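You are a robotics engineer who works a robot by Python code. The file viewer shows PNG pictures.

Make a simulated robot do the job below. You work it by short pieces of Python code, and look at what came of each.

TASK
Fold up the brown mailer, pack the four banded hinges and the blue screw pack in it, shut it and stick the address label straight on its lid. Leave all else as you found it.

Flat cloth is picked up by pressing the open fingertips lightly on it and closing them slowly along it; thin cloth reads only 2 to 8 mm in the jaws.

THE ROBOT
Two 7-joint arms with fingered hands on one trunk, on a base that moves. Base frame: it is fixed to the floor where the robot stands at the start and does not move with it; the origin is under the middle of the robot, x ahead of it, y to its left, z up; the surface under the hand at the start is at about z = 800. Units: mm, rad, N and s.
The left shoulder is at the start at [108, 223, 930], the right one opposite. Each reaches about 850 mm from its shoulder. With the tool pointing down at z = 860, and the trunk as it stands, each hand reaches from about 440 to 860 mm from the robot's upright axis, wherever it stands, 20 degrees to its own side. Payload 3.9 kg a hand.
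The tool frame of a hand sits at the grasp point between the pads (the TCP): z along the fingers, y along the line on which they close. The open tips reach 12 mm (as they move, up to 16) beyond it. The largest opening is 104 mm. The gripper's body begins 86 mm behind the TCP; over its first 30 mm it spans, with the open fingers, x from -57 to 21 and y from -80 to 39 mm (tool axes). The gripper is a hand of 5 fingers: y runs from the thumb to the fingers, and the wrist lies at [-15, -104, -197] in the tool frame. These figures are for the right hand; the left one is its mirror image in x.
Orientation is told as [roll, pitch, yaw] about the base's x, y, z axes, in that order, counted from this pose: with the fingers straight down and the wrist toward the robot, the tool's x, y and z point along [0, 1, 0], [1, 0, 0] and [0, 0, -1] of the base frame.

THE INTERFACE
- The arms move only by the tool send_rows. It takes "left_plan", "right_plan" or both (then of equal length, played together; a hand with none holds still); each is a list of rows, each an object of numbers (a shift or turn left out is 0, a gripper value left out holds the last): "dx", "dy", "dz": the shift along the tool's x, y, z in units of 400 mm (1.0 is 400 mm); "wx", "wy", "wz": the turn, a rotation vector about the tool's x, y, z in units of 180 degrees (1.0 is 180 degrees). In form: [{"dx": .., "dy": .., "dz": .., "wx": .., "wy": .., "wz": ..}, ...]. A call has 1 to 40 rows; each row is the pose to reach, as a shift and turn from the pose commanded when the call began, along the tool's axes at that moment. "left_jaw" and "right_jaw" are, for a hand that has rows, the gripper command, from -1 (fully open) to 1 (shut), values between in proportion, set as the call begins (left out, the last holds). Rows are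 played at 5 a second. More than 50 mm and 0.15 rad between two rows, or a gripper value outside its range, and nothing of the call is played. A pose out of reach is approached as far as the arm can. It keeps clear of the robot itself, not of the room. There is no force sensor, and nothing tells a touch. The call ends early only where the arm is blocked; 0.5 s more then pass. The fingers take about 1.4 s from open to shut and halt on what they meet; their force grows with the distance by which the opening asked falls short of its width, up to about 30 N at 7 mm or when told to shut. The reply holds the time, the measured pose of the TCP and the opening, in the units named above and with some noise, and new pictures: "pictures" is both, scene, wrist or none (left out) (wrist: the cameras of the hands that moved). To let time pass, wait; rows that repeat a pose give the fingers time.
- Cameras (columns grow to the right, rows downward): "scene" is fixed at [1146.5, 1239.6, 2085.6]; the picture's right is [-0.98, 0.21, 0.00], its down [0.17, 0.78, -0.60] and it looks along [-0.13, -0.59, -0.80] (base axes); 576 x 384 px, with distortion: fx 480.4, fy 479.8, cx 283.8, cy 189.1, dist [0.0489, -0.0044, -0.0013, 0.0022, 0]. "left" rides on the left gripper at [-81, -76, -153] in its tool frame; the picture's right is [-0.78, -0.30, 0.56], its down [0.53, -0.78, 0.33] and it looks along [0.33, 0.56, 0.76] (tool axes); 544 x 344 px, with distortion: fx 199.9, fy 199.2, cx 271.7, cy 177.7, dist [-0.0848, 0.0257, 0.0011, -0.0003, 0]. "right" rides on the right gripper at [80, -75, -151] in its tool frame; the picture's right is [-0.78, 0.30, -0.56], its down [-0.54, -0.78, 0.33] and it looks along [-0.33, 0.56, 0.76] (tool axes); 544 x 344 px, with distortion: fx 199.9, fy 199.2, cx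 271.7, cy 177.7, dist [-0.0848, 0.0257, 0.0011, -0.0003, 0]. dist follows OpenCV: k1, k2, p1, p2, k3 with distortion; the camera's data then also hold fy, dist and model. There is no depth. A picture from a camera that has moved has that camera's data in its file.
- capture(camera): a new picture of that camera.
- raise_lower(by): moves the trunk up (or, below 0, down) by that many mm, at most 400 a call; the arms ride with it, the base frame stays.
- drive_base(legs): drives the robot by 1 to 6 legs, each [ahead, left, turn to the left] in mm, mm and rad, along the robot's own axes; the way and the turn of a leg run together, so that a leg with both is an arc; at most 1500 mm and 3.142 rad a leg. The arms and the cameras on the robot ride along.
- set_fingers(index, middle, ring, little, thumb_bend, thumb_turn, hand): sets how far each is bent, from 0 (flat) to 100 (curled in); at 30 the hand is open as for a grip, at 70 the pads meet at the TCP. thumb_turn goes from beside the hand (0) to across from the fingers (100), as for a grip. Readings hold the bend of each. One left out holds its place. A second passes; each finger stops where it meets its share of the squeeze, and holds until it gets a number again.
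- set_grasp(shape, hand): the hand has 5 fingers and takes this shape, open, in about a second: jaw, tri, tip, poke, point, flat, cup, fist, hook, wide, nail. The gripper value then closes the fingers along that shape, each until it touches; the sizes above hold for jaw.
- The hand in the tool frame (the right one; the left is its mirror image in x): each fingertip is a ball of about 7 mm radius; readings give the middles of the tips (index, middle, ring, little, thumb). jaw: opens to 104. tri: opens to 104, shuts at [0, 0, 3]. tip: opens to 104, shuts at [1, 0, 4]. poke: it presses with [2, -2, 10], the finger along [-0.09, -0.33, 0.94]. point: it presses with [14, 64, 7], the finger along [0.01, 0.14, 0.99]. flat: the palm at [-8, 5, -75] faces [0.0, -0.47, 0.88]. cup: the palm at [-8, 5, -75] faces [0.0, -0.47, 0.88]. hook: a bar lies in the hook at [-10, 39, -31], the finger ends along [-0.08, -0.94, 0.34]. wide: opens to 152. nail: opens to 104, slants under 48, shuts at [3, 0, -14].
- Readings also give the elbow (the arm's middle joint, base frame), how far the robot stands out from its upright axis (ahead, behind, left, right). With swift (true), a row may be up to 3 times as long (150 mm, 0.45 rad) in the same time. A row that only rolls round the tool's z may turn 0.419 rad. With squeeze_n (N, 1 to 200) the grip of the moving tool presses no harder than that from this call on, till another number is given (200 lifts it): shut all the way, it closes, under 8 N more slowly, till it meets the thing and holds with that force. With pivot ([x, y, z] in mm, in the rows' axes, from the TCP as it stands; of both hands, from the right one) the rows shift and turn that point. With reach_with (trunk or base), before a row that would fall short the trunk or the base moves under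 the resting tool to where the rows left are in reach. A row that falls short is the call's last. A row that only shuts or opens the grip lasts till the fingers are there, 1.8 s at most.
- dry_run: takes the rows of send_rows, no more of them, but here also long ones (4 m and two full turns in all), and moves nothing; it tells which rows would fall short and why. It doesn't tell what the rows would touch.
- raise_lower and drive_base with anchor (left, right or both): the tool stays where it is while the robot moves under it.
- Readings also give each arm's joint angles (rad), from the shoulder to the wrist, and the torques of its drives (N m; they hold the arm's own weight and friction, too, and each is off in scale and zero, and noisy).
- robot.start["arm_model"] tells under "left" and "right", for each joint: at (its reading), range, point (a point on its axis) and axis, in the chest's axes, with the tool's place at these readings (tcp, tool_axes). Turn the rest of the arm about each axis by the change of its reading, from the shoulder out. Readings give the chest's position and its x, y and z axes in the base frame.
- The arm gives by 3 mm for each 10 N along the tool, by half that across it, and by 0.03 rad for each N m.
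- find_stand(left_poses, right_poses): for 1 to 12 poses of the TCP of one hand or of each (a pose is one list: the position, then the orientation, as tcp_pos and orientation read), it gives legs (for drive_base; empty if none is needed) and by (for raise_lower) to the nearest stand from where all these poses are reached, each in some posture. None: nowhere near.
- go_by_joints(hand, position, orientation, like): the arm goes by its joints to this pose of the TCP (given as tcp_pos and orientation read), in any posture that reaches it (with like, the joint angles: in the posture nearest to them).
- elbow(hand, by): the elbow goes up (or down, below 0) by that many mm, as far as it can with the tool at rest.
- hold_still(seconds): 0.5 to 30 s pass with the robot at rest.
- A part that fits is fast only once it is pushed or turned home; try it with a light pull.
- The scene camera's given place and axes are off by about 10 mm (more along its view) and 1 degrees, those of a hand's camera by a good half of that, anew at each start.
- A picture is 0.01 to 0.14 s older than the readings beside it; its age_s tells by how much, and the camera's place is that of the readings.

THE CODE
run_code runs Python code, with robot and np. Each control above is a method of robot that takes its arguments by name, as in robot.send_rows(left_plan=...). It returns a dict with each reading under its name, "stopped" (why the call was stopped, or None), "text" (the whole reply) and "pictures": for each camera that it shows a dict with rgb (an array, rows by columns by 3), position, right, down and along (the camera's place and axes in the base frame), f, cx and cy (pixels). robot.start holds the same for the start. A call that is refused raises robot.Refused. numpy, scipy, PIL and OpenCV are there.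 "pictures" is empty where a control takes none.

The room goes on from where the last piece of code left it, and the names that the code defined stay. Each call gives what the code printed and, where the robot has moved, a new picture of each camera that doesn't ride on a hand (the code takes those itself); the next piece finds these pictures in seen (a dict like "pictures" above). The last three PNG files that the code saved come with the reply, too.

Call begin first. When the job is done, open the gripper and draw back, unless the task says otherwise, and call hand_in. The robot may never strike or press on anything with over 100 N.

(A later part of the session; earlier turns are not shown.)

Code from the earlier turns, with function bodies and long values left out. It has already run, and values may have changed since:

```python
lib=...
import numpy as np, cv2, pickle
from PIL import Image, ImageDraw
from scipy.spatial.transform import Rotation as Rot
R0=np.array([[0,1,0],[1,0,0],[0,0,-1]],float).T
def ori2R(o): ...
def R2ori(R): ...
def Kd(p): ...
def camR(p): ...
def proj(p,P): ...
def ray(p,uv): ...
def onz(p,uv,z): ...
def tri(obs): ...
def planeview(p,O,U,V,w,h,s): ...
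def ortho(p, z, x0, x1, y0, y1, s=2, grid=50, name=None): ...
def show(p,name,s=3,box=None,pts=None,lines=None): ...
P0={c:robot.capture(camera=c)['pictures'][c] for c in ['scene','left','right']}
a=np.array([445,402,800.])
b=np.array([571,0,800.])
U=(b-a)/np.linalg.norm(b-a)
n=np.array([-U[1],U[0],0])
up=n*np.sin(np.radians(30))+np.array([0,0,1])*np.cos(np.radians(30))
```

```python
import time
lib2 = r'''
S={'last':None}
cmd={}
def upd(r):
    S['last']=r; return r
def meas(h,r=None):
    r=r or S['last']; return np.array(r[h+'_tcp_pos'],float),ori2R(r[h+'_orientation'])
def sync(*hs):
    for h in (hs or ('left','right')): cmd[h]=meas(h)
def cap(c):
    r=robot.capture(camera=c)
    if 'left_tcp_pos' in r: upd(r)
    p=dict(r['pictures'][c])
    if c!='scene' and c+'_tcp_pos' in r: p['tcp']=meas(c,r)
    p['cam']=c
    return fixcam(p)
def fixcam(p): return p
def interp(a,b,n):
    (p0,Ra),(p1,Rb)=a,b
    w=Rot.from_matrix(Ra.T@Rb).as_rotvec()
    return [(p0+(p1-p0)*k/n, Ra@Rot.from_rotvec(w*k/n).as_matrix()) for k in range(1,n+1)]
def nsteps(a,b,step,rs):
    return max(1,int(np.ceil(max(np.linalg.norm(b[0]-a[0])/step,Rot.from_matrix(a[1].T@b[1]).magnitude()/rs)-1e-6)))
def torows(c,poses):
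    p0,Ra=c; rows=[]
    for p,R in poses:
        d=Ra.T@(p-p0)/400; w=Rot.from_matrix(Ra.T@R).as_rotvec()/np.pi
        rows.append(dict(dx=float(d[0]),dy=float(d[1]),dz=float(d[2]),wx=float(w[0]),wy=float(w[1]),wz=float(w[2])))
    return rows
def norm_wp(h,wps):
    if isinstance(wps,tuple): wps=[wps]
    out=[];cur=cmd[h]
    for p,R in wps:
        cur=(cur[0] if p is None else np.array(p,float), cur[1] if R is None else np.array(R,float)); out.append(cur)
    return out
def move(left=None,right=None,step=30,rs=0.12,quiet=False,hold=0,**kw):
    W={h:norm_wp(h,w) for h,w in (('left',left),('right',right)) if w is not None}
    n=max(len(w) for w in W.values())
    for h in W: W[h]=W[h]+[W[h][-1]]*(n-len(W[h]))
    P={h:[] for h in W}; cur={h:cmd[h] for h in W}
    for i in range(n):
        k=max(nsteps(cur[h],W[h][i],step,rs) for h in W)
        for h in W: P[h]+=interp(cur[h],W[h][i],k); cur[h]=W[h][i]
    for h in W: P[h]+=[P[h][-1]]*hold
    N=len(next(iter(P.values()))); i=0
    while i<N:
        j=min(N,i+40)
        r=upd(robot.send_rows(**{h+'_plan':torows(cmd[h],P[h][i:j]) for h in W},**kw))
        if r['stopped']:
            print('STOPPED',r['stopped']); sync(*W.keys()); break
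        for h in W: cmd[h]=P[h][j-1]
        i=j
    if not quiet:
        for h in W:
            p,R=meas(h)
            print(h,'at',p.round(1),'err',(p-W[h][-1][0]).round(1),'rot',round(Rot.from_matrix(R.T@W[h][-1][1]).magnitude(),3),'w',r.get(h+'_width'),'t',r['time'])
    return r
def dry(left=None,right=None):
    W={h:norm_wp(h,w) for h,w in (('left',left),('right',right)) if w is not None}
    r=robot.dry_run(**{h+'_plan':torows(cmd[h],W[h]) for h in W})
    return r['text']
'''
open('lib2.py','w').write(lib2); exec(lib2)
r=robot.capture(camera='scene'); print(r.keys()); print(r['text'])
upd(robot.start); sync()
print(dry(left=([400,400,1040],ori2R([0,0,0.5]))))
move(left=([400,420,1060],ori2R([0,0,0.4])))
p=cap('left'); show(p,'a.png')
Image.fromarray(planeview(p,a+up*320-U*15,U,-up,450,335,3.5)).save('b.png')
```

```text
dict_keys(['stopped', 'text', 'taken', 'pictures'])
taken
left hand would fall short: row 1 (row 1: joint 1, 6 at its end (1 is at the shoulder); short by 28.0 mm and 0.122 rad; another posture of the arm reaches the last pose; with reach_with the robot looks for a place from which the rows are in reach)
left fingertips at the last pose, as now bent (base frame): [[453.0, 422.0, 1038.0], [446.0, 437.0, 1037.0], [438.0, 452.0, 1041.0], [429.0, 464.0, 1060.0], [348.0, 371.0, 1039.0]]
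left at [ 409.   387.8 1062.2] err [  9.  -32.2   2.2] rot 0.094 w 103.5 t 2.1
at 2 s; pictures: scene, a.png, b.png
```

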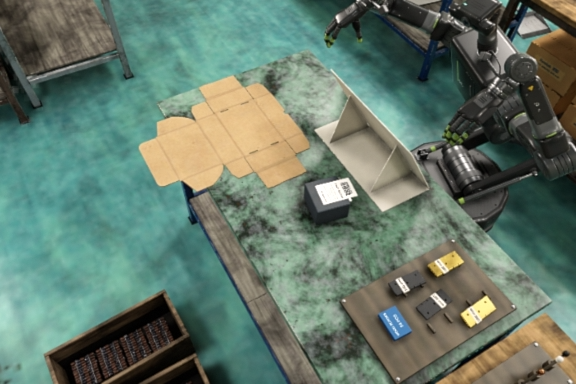

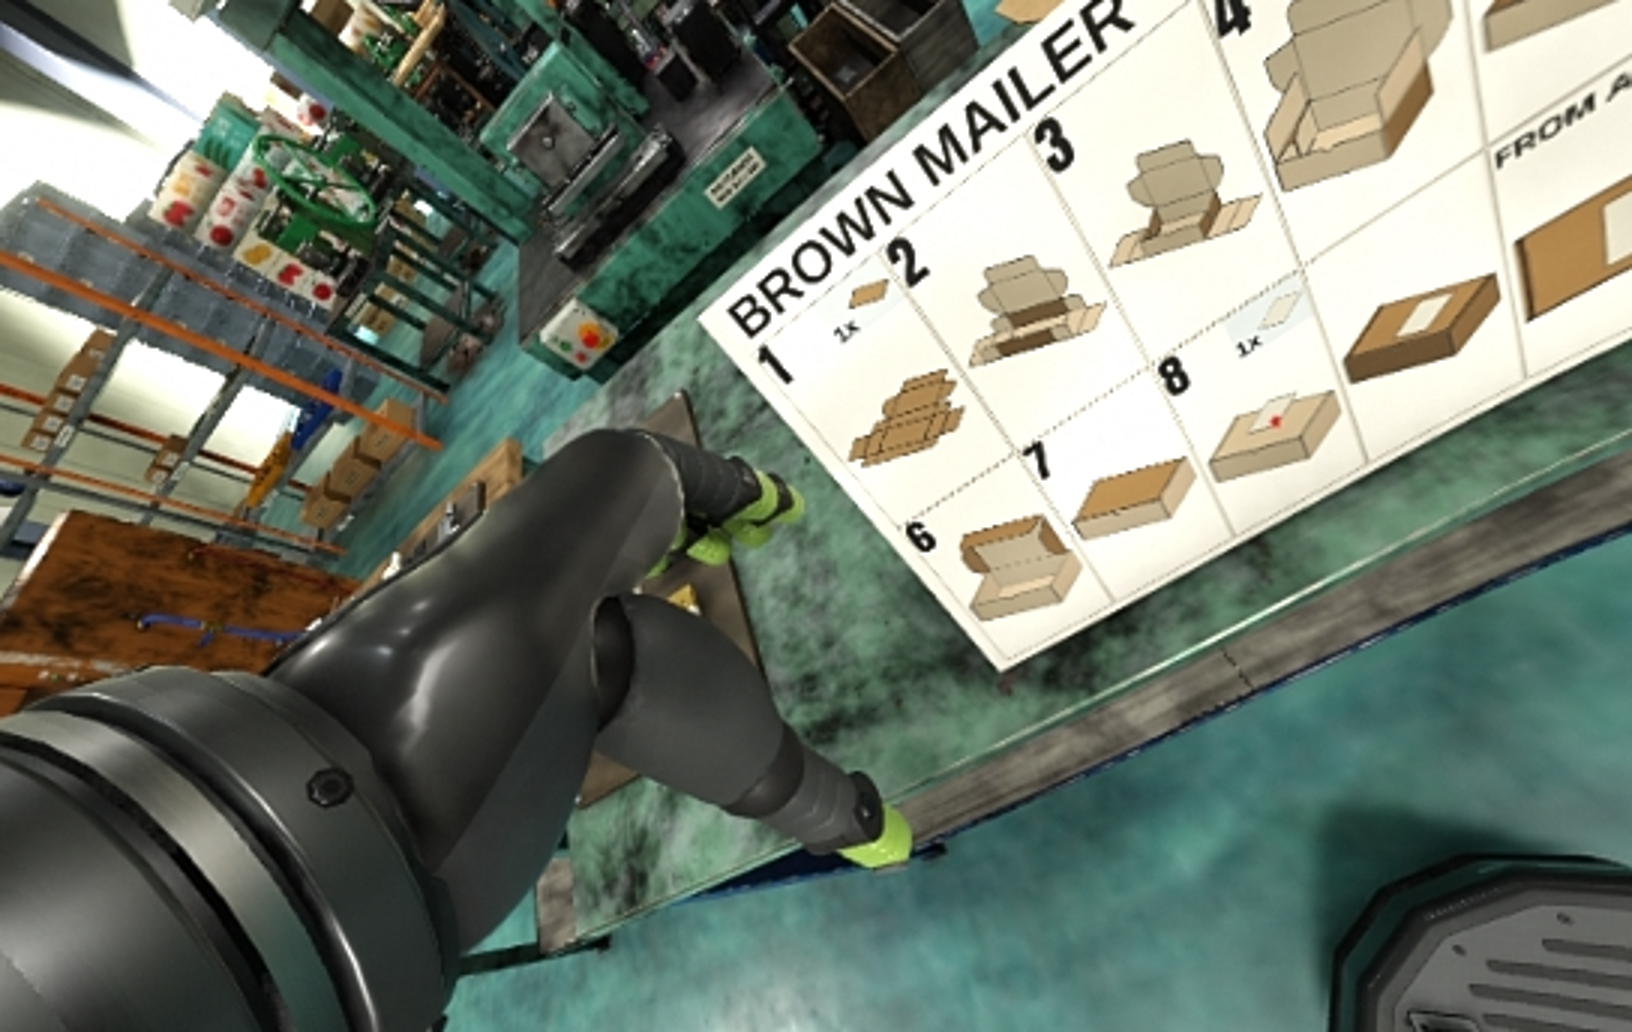

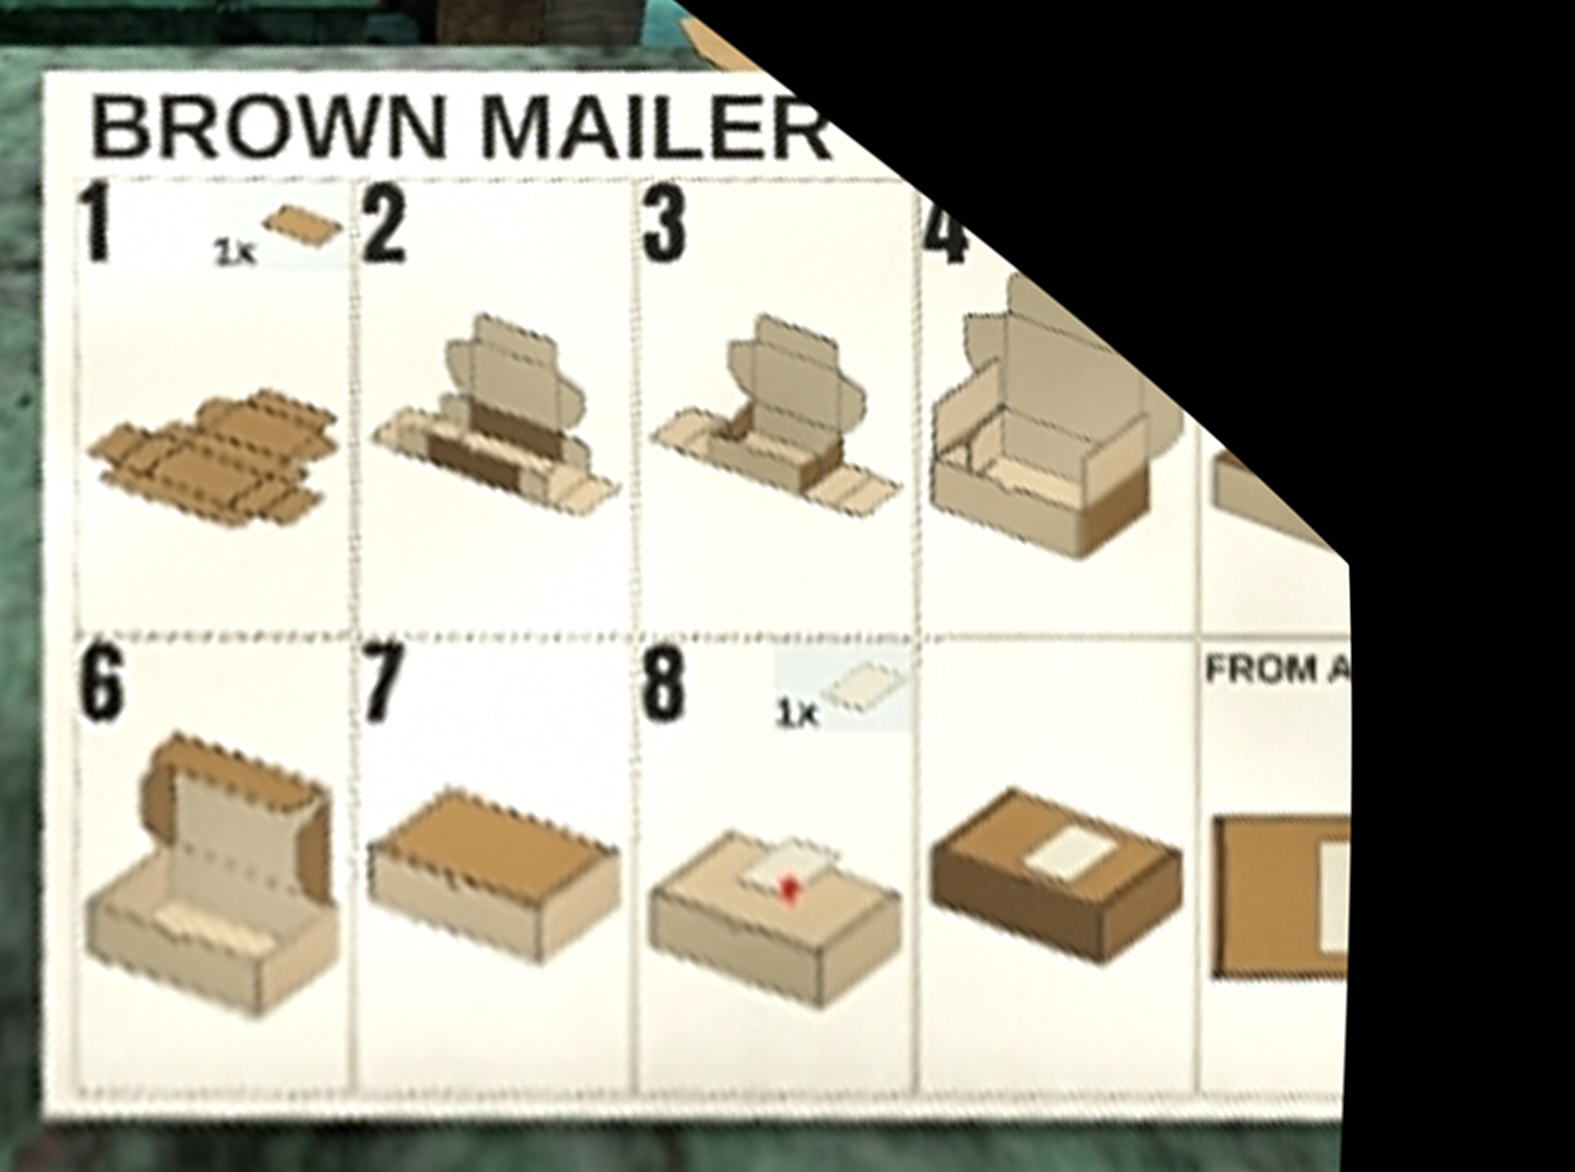

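```python
print(S['last']['text']); print(S['last'].keys())
sync()
lib3=r'''
AM=robot.start['arm_model']
def fk_chest(h,q,full=False):
    m=AM[h]; R=np.eye(3); t=np.zeros(3); pts=[];axs=[]
    for i in range(7):
        ax=np.array(m['axis'][i]); ax=ax/np.linalg.norm(ax); pt=np.array(m['point'][i])
        pts.append(R@pt+t); axs.append(R@ax)
        Ri=Rot.from_rotvec(ax*(q[i]-m['at'][i])).as_matrix()
        t=t+R@(pt-Ri@pt); R=R@Ri
    p=R@np.array(m['tcp'])+t; Rt=R@np.array(m['tool_axes']).T
    return (p,Rt,np.array(pts),np.array(axs)) if full else (p,Rt)
def chest(r=None):
    r=r or S['last']; return np.array(r['chest position'],float),np.array(r['chest axes'],float).T
def fk(h,q,ch=None):
    c,Rc=ch or chest(); p,R,pts,axs=fk_chest(h,q,True)
    return Rc@p+c,Rc@R,pts@Rc.T+c,axs@Rc.T
def ik(h,p,R,q0,ch=None,it=80,margin=0.03,wmid=0.02):
    ch=ch or chest(); rg=np.array(AM[h]['range']); lo=rg[:,0]+margin; hi=rg[:,1]-margin
    q=np.clip(np.array(q0,float),lo,hi); mid=(lo+hi)/2
    for k in range(it):
        pp,RR,pts,axs=fk(h,q,ch)
        e=np.r_[(p-pp)/300,Rot.from_matrix(R@RR.T).as_rotvec()]
        if np.linalg.norm(e)<5e-4 and k>10: break
        J=np.r_[np.cross(axs,pp-pts).T/300,axs.T]
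        free=np.ones(7)
        for _ in range(3):
            Jf=J*free
            Ji=Jf.T@np.linalg.inv(Jf@Jf.T+1e-3*np.eye(6))
            g=-wmid*10*((q-mid)/((hi-lo)/2))**5*(k<it*0.6)
            dq=Ji@e+(np.eye(7)-Ji@Jf)@(g*free)
            bad=((q<=lo)&(dq<0))|((q>=hi)&(dq>0))
            if not bad.any(): break
            free[bad]=0
        s=np.abs(dq).max()
        if s>0.3: dq*=0.3/s
        q=np.clip(q+dq,lo,hi)
    pp,RR,pts,axs=fk(h,q,ch)
    return q,np.linalg.norm(p-pp),Rot.from_matrix(R@RR.T).magnitude(),pts
'''
open('lib3.py','w').write(lib3); exec(lib3)
for h in ['left','right']:
    p,R,pts,axs=fk(h,S['last'][h+'_joint angles']); print(p,meas(h)[0]); print(pts.round())
```

```text
time: 2.1
left_tcp_pos: [409.0, 387.8, 1062.2]
left_orientation: [-0.007, -0.003, 0.306]
left_width: 103.5
left_shape: jaw
left_bend: [30.0, 30.0, 30.0, 30.0, 30.0, 97.0]
left_fingertips: [[-6.5, 57.8, 2.8], [10.6, 59.4, 3.3], [28.5, 60.7, -0.2], [43.2, 56.7, -19.4], [0.3, -59.1, 1.8]]
left_joint angles: [2.946, 1.244, -1.545, 1.855, 1.658, -2.019, 0.843]
left_joint torques: [5.59, -7.82, 5.66, -2.26, -0.72, 0.44, -0.03]
left_elbow: [172.1, 527.7, 1039.7]
left hand out of reach, approached as far as the arm can: row 4 (row 4: joint 1, 6 at its end (1 is at the shoulder); short by 5.0 mm and 0.017 rad)
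right_tcp_pos: [598.5, -154.8, 1008.5]
right_orientation: [-0.002, 0.002, 0.0]
right_width: 103.7
right_shape: jaw
right_bend: [30.0, 30.0, 30.0, 30.0, 30.0, 97.0]
right_fingertips: [[6.4, 58.3, 2.6], [-10.9, 58.8, 5.0], [-28.1, 59.4, 0.4], [-42.7, 56.8, -18.9], [-0.9, -60.2, 1.3]]
right_joint angles: [2.183, 0.539, -1.014, 1.552, -1.927, 1.897, -2.283]
right_joint torques: [13.77, -0.48, 4.44, -1.28, -0.35, -0.73, 0.23]
right_elbow: [385.1, -378.3, 1014.0]
left joints allow a turn about the tool's z of: [1.745, 0.0]
trunk travel left (down, up): [-75.0, 316.0]
robot x, y, heading: [1.2, 1.0, 0.007]
stands out: [676.0, 452.0, 595.0, 456.0]
chest position: [73.6, 0.7, 942.7]
chest axes: [[0.9376, -0.0003, -0.3478], [0.0, 1.0, -0.0009], [0.3478, 0.0009, 0.9376]]
dict_keys(['stopped', 'text', 'time', 'left_tcp_pos', 'left_orientation', 'left_width', 'left_shape', 'left_bend', 'left_fingertips', 'left_joint angles', 'left_joint torques', 'left_elbow', 'left hand out of reach, approached as far as the arm can', 'right_tcp_pos', 'right_orientation', 'right_width', 'right_shape', 'right_bend', 'right_fingertips', 'right_joint angles', 'right_joint torques', 'right_elbow', "left joints allow a turn about the tool's z of", 'trunk travel left (down, up)', 'robot x, y, heading', 'stands out', 'chest position', 'chest axes', 'pictures'])
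[ 406.19055335  385.9522726  1064.30335788] [ 409.   387.8 1062.2]
[[ 108.  154.  930.]
 [ 108.  223.  930.]
 [ 125.  316.  957.]
 [ 172.  527. 1036.]
 [ 218.  488. 1115.]
 [ 301.  370. 1261.]
 [ 333.  380. 1217.]]
[ 597.64199298 -155.18501405 1011.00651782] [ 598.5 -154.8 1008.5]
[[ 108. -154.  930.]
 [ 108. -223.  930.]
 [ 190. -273.  951.]
 [ 386. -377. 1015.]
 [ 431. -318. 1079.]
 [ 493. -170. 1208.]
 [ 526. -170. 1164.]]
at 2 s; pictures: none, as the robot has not moved
```

```python
src=open('lib2.py').read()
src=src.replace("""        if r['stopped']:
            print('STOPPED',r['stopped']); sync(*W.keys()); break""","""        sh=[k for k in r if 'out of reach' in k or 'short' in k]
        ex=[k for k in r if k not in STD and k not in sh and 'joints allow' not in k]
        for k in ex: print('NOTE',k,r[k])
        if r['stopped'] or sh:
            print('STOPPED',r['stopped'],[(k,r[k]) for k in sh]); sync(*W.keys()); S['ok']=False; break
        S['ok']=True""").replace("S={'last':None}\ncmd={}","STD=set(robot.start.keys())")
open('lib2.py','w').write(src); exec(src)
r=upd(robot.raise_lower(by=250)); print(r['text']); sync()
pl=cap('left');pr=cap('right'); show(pl,'a.png',2.5); show(pr,'b.png',2.5)
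```

```text
time: 5.8
left_tcp_pos: [407.4, 388.1, 1311.2]
left_orientation: [0.0, -0.001, 0.305]
left_width: 103.5
left_shape: jaw
left_bend: [30.0, 30.0, 30.0, 30.0, 30.0, 97.0]
left_fingertips: [[-6.5, 57.8, 2.8], [10.6, 59.4, 3.3], [28.5, 60.7, -0.2], [43.2, 56.7, -19.4], [0.3, -59.1, 1.8]]
left_joint angles: [1.988, 1.108, -1.03, 1.724, 1.351, -2.016, 0.759]
left_joint torques: [9.03, -3.86, 6.69, -0.91, -0.61, 0.44, -0.03]
left_elbow: [161.3, 509.0, 1283.4]
right_tcp_pos: [599.9, -154.4, 1258.1]
right_orientation: [-0.002, 0.0, 0.0]
right_width: 103.7
right_shape: jaw
right_bend: [30.0, 30.0, 30.0, 30.0, 30.0, 97.0]
right_fingertips: [[6.4, 58.3, 2.6], [-10.9, 58.8, 5.0], [-28.1, 59.4, 0.4], [-42.7, 56.8, -18.9], [-0.9, -60.2, 1.3]]
right_joint angles: [1.922, 0.464, -1.309, 1.211, -1.874, 1.58, -2.433]
right_joint torques: [16.76, -0.25, 5.13, -0.87, -0.44, -0.73, 0.14]
right_elbow: [298.4, -356.1, 1313.2]
trunk travel left (down, up): [-325.0, 66.0]
robot x, y, heading: [1.2, 1.0, 0.007]
stands out: [676.0, 352.0, 584.0, 427.0]
chest position: [-23.4, 0.3, 1208.7]
chest axes: [[0.9998, 0.0, -0.0193], [0.0, 1.0, -0.0011], [0.0193, 0.0011, 0.9998]]
at 6 s; pictures: scene, a.png, b.png
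```

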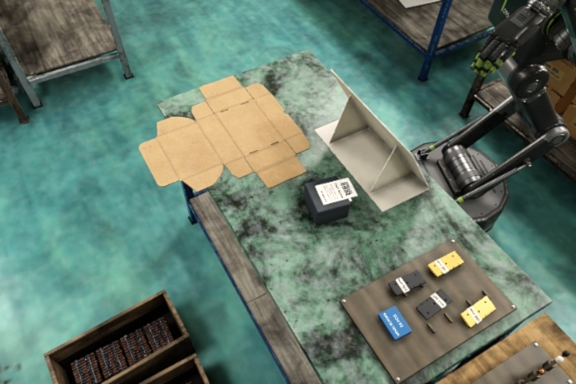

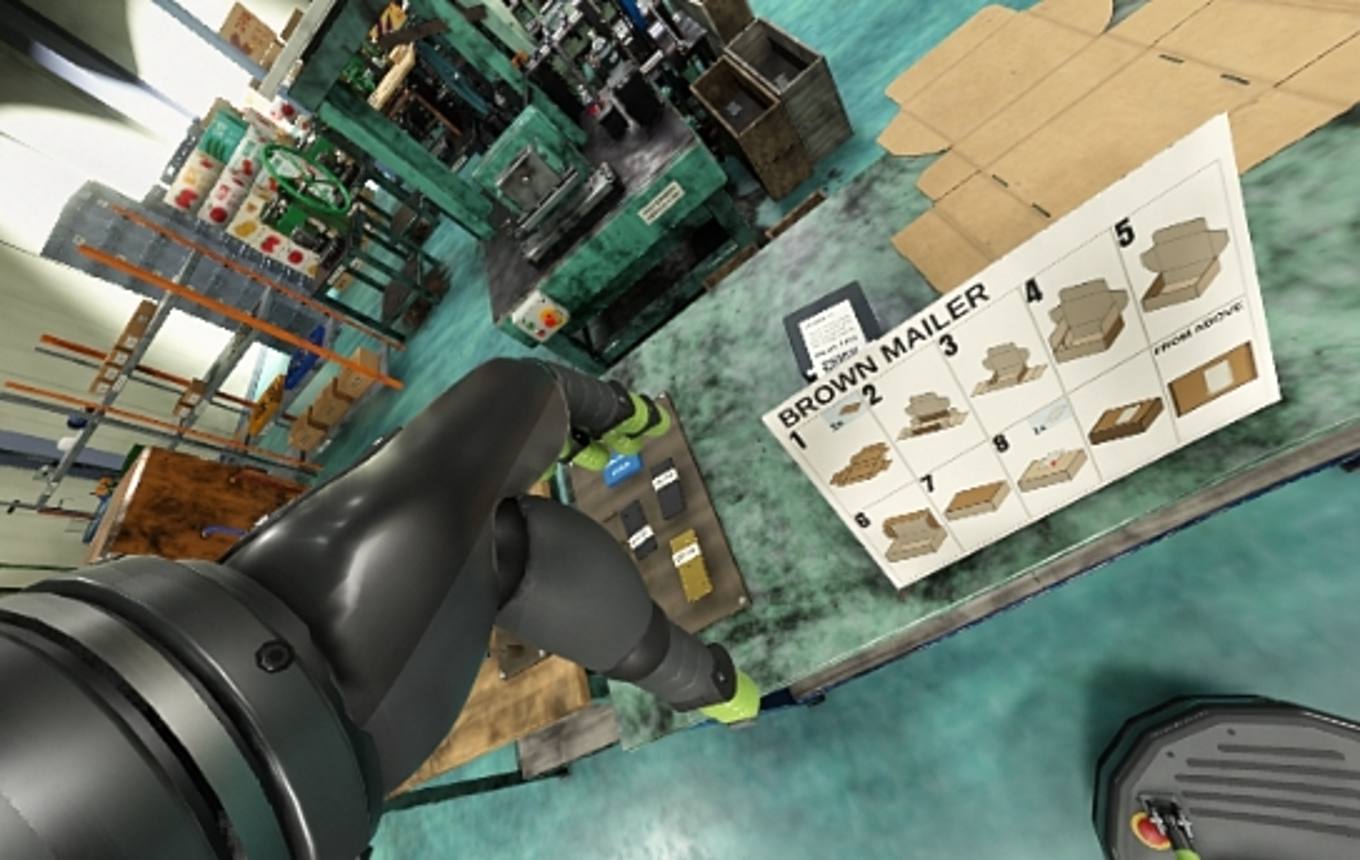

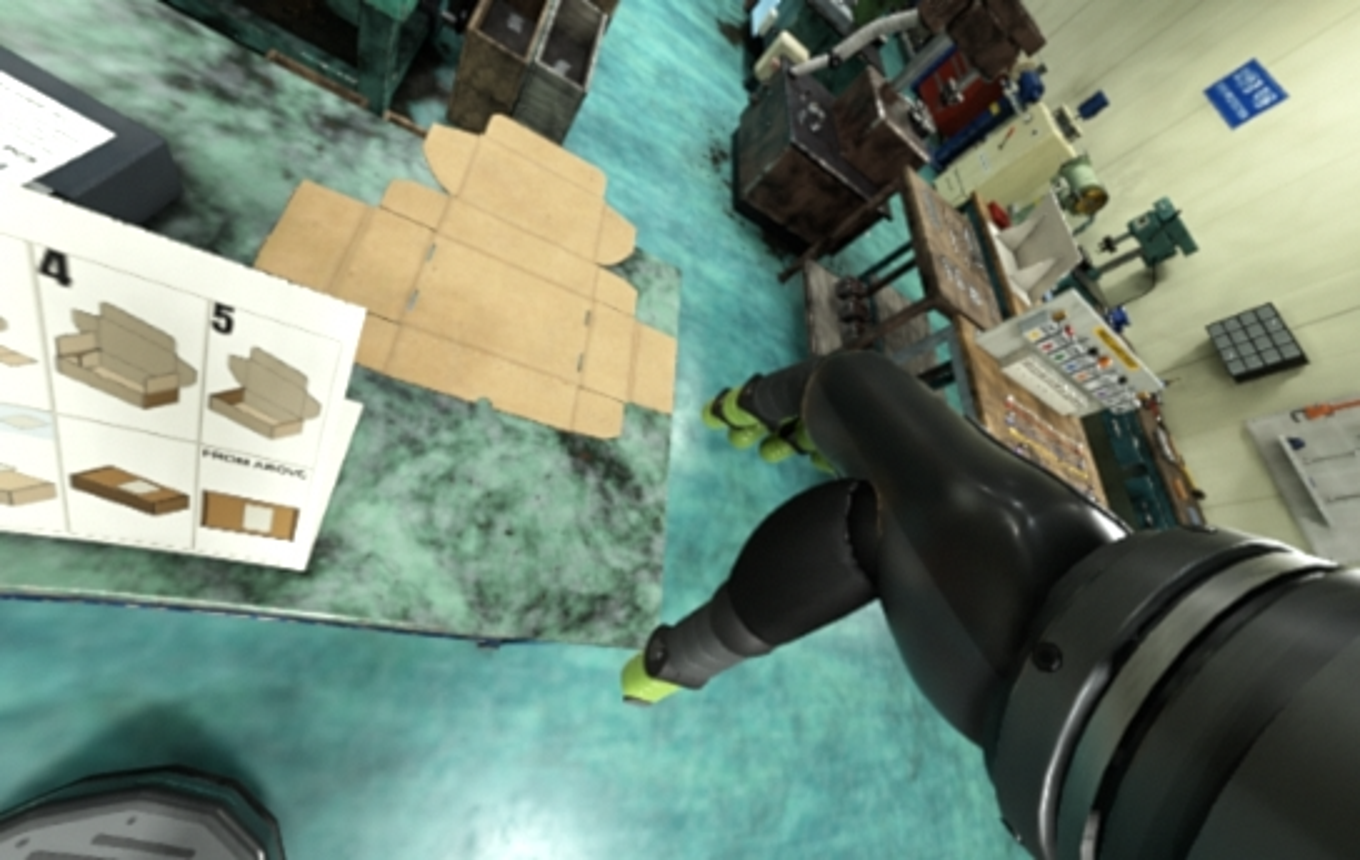

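```python
ps=cap('scene')
ortho(ps,0,-900,2200,-2000,1200,s=0.4,grid=200,name='a.png')
ortho(pr,0,-900,2200,-2000,1200,s=0.4,grid=200,name='b.png')
ortho(pl,0,-900,2200,-2000,1200,s=0.4,grid=200,name='c.png')
```

```text
at 6 s; pictures: a.png, b.png, c.png
```

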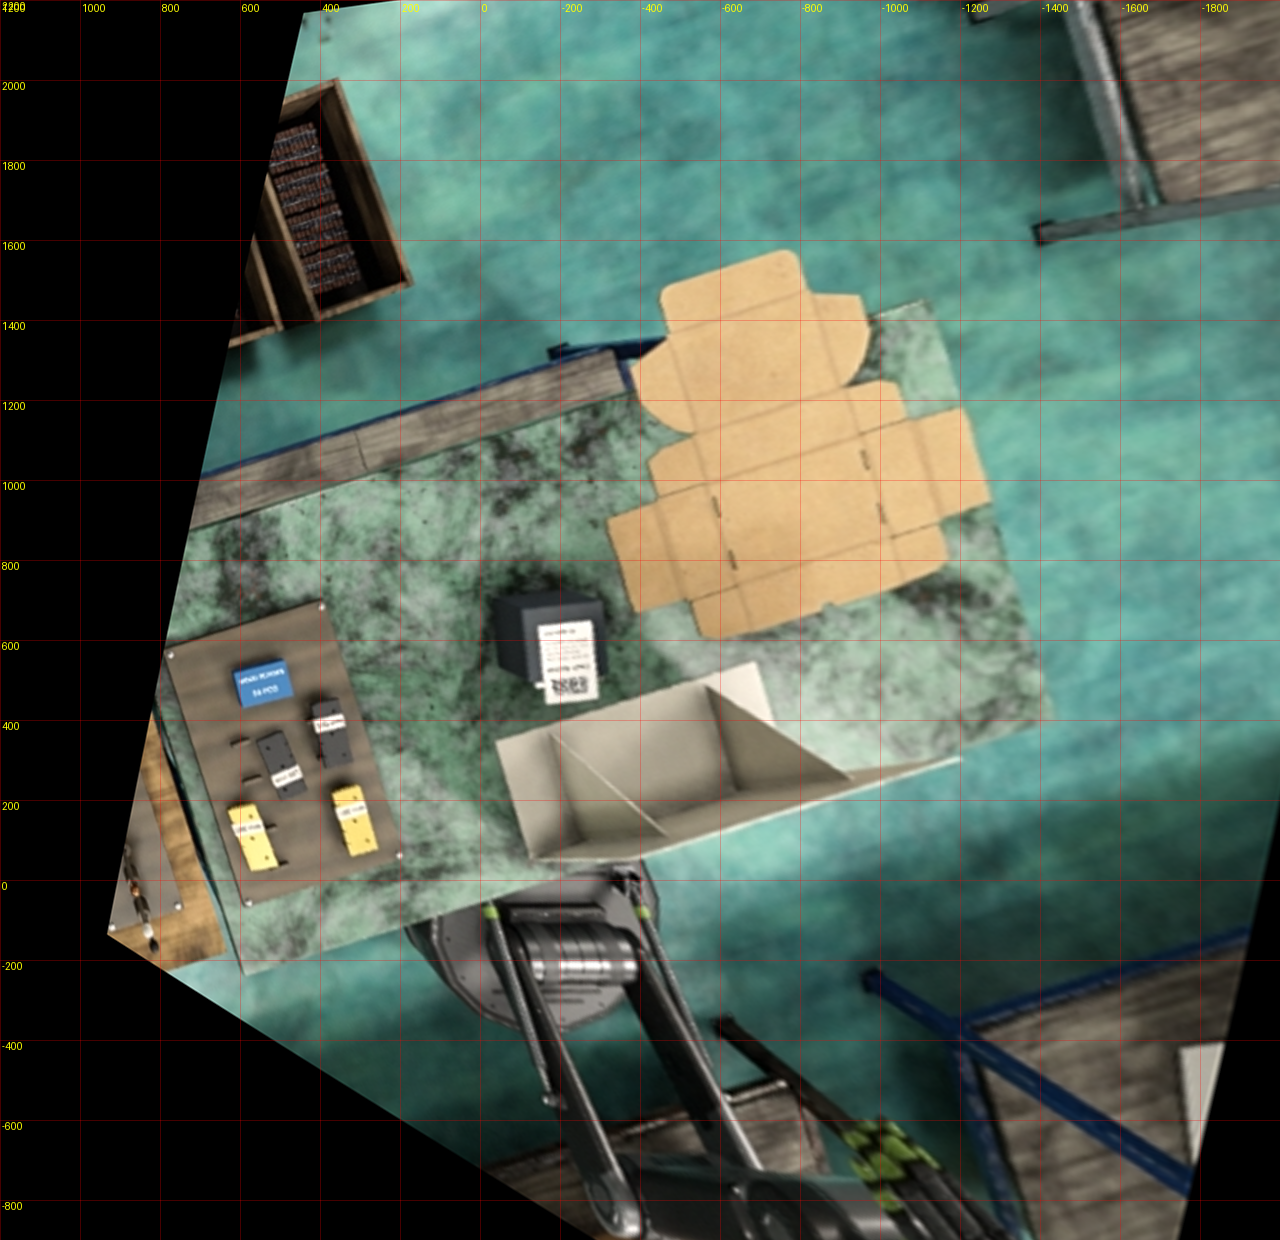

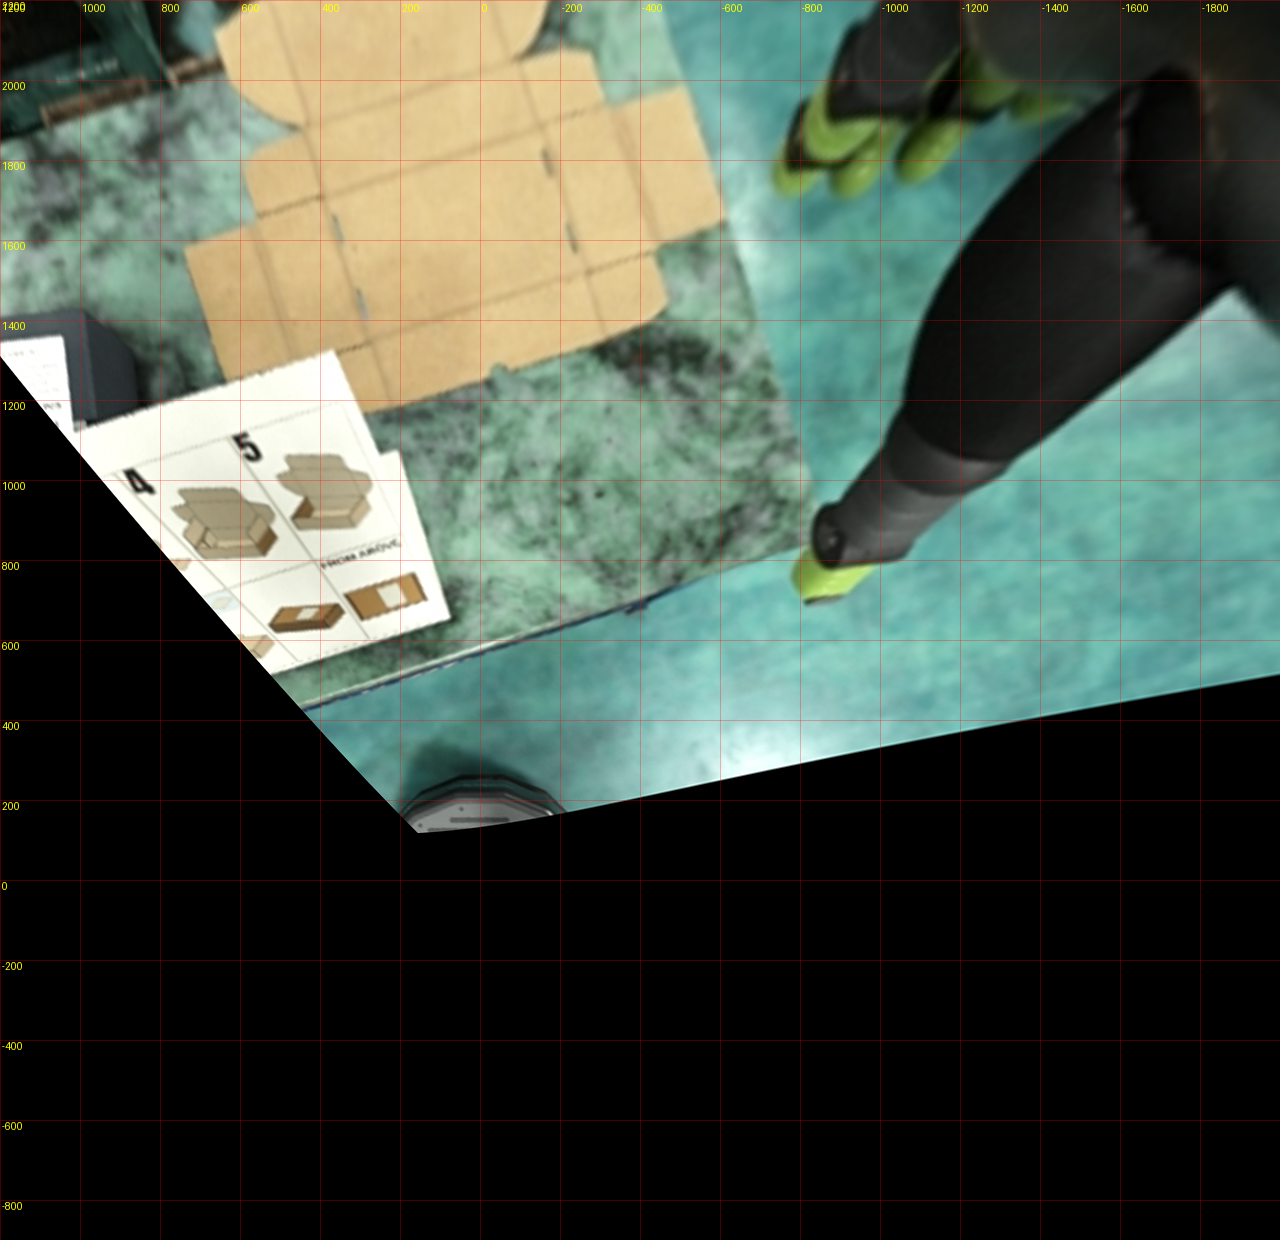

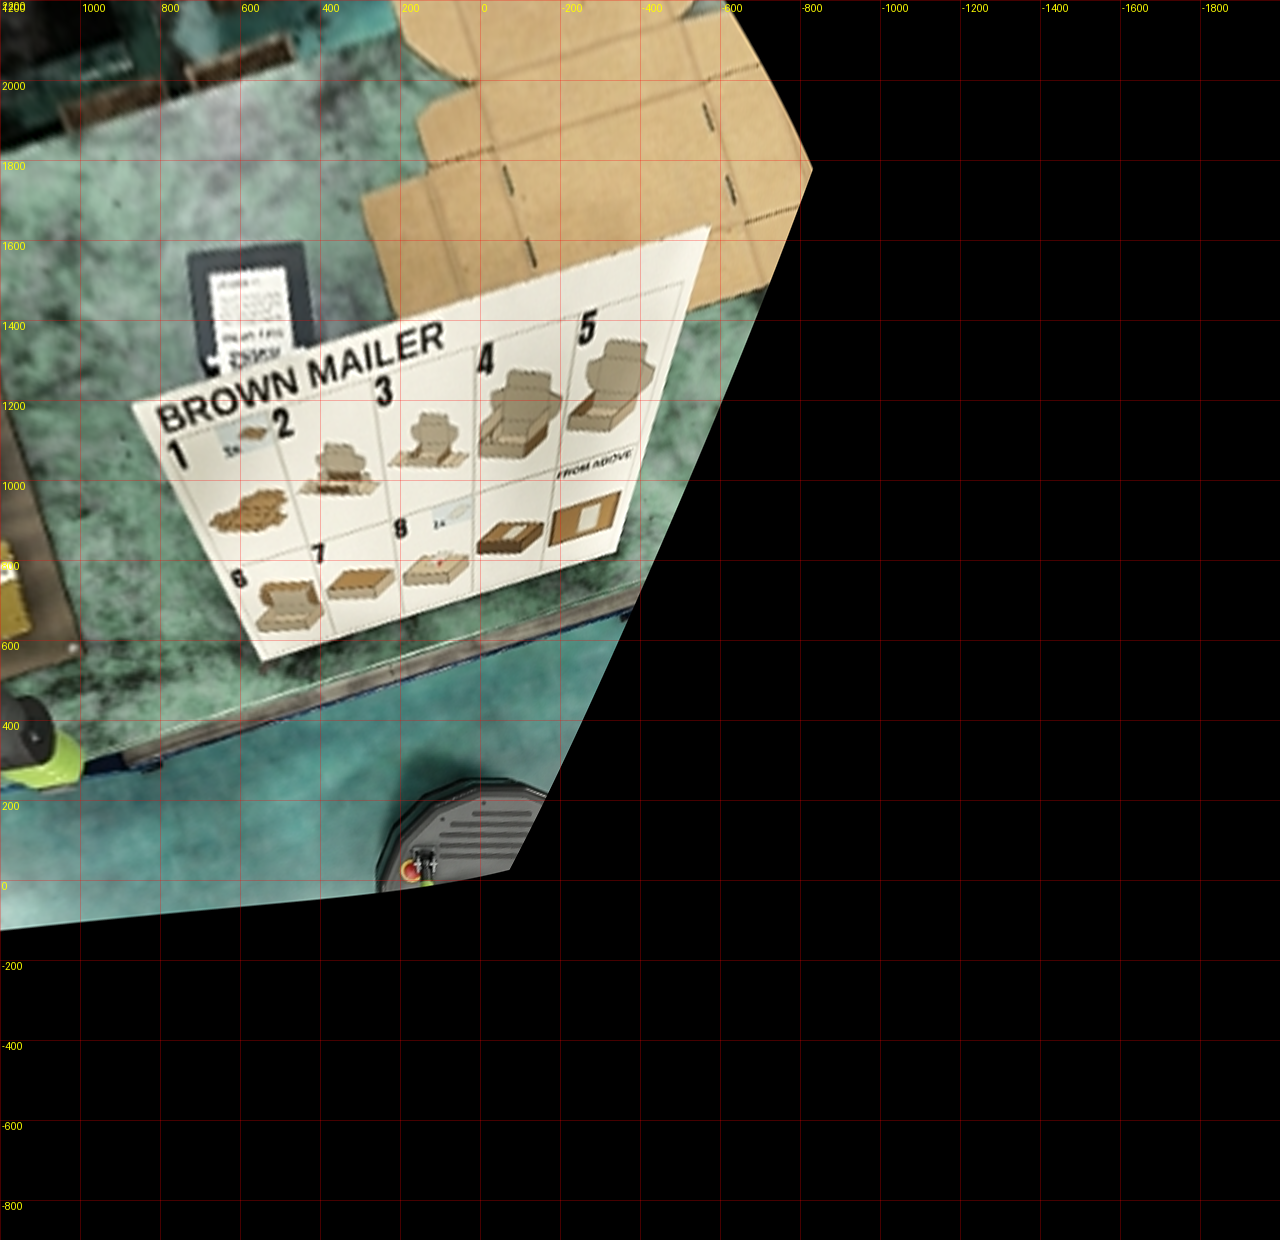

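```python
r=upd(robot.drive_base(legs=[[405,-869,0],[697,185,0]])); print(r['text']); sync()
```

```text
time: 15.3
left_tcp_pos: [1499.5, -288.9, 1312.4]
left_orientation: [-0.001, 0.001, 0.31]
left_width: 103.5
left_shape: jaw
left_bend: [30.0, 30.0, 30.0, 30.0, 30.0, 97.0]
left_fingertips: [[-6.5, 57.8, 2.8], [10.6, 59.4, 3.3], [28.5, 60.7, -0.2], [43.2, 56.7, -19.4], [0.3, -59.1, 1.8]]
left_joint angles: [1.99, 1.108, -1.03, 1.723, 1.351, -2.016, 0.759]
left_joint torques: [9.03, -3.05, 6.6, -0.41, -0.61, 0.46, 0.0]
left_elbow: [1248.2, -173.4, 1280.6]
right_tcp_pos: [1694.4, -831.3, 1259.1]
right_orientation: [-0.003, -0.001, 0.007]
right_width: 103.7
right_shape: jaw
right_bend: [30.0, 30.0, 30.0, 30.0, 30.0, 97.0]
right_fingertips: [[6.4, 58.3, 2.6], [-10.9, 58.8, 5.0], [-28.1, 59.4, 0.4], [-42.7, 56.8, -18.9], [-0.9, -60.2, 1.3]]
right_joint angles: [1.923, 0.466, -1.309, 1.213, -1.874, 1.58, -2.433]
right_joint torques: [16.32, -0.18, 4.78, -0.73, -0.32, -0.76, 0.2]
right_elbow: [1393.8, -1031.2, 1314.6]
trunk travel left (down, up): [-324.0, 67.0]
robot x, y, heading: [1092.2, -678.5, 0.009]
stands out: [676.0, 352.0, 584.0, 427.0]
chest position: [1070.7, -678.5, 1210.3]
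chest axes: [[0.9998, 0.0069, -0.0192], [-0.0069, 1.0, -0.0012], [0.0192, 0.0013, 0.9998]]
at 15 s; pictures: scene
```

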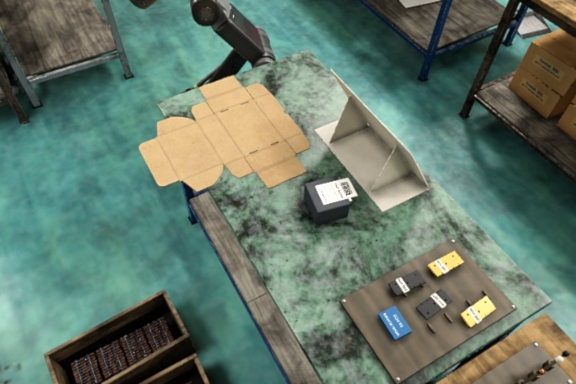

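```python
r=upd(robot.drive_base(legs=[[0,0,1.868]])); print(r['robot x, y, heading'], r['stopped'])
lib4=r'''
TH=0.300+np.pi/2
RW=Rot.from_euler('z',TH).as_matrix()
uu=np.array([np.cos(.3),np.sin(.3),0]); vv=np.array([-np.sin(.3),np.cos(.3),0])
TW=uu*855+vv*(-598)+np.array([0,0,800.])
def b2w(p): return (np.asarray(p,float)-TW)@RW
def w2b(p): return np.asarray(p,float)@RW.T+TW
def meas(h,r=None):
    r=r or S['last']; return b2w(r[h+'_tcp_pos']),RW.T@ori2R(r[h+'_orientation'])
def chest(r=None):
    r=r or S['last']; return b2w(r['chest position']),RW.T@np.array(r['chest axes'],float).T
def rob():
    x,y,t=S['last']['robot x, y, heading']; return np.r_[b2w([x,y,0])[:2],(t-TH+np.pi)%(2*np.pi)-np.pi]
CAL={}
def rawcam(p,c):
    p=dict(p); p['cam']=c
    p['pos0']=b2w(p['position']); p['R0']=camR(p)@RW
    return fixcam(p)
def fixcam(p):
    x=CAL.get(p['cam'],np.zeros(6))
    Rc=p['R0']; p['position']=p['pos0']+Rc.T@x[:3]
    Rn=Rot.from_rotvec(x[3:]).as_matrix()@Rc
    p['right'],p['down'],p['along']=Rn
    return p
def cap(c):
    r=robot.capture(camera=c); p=rawcam(r['pictures'][c],c)
    p['hands']={h:(meas(h),np.array(S['last'][h+'_fingertips'])) for h in ('left','right')}
    return p
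def tips(h,r=None):
    r=r or S['last']; p,R=meas(h,r); return np.array(r[h+'_fingertips'])@R.T+p
def gbj(h,p,R,like=None):
    kw={} if like is None else {'like':[float(x) for x in like]}
    r=upd(robot.go_by_joints(hand=h,position=[float(x) for x in w2b(p)],orientation=[float(x) for x in R2ori(RW@R)],**kw)); sync(h)
    print(h,'gbj',r['stopped'],meas(h)[0].round(1),r[h+'_joint angles']); return r
def O(roll=0,pitch=0,yaw=0): return ori2R(np.radians([roll,pitch,yaw]))
def stat():
    r=S['last']
    for h in ('left','right'):
        p,R=meas(h); print(h,p.round(1),np.degrees(R2ori(R)).round(1),r[h+'_shape'],r[h+'_width'],r[h+'_bend'],'q',r[h+'_joint angles'],'elbow',b2w(r[h+'_elbow']).round())
    print('robot',rob().round(3),'chest',chest()[0].round(),'tilt',round(float(chest()[1][0,2]),3),r['trunk travel left (down, up)'],'t',r['time'])
'''
open('lib4.py','w').write(lib4); exec(lib4); sync(); stat()
ps=cap('scene');pl=cap('left');pr=cap('right'); show(pl,'a.png',2.5); show(pr,'b.png',2.5)
ortho(ps,0,-100,1400,-650,450,s=0.9,name='c.png')
```

```text
[1092.2, -677.1, 1.867] None
left [ 35.3 396.3 512.5] [-0.1  0.1 17.2] jaw 103.5 [30.0, 30.0, 30.0, 30.0, 30.0, 97.0] q [1.99, 1.107, -1.03, 1.723, 1.351, -2.016, 0.759] elbow [-214.  517.  480.]
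right [ 222.9 -147.8  459.6] [-0.2 -0.1 -0.2] jaw 103.7 [30.0, 30.0, 30.0, 30.0, 30.0, 97.0] q [1.923, 0.464, -1.309, 1.211, -1.874, 1.58, -2.435] elbow [ -80. -342.  514.]
robot [-3.71626e+02  1.16780e+01 -4.00000e-03] chest [-398.   12.  410.] tilt 0.019 [-324.0, 67.0] t 20.1
at 20 s; pictures: scene, a.png, b.png, c.png
```

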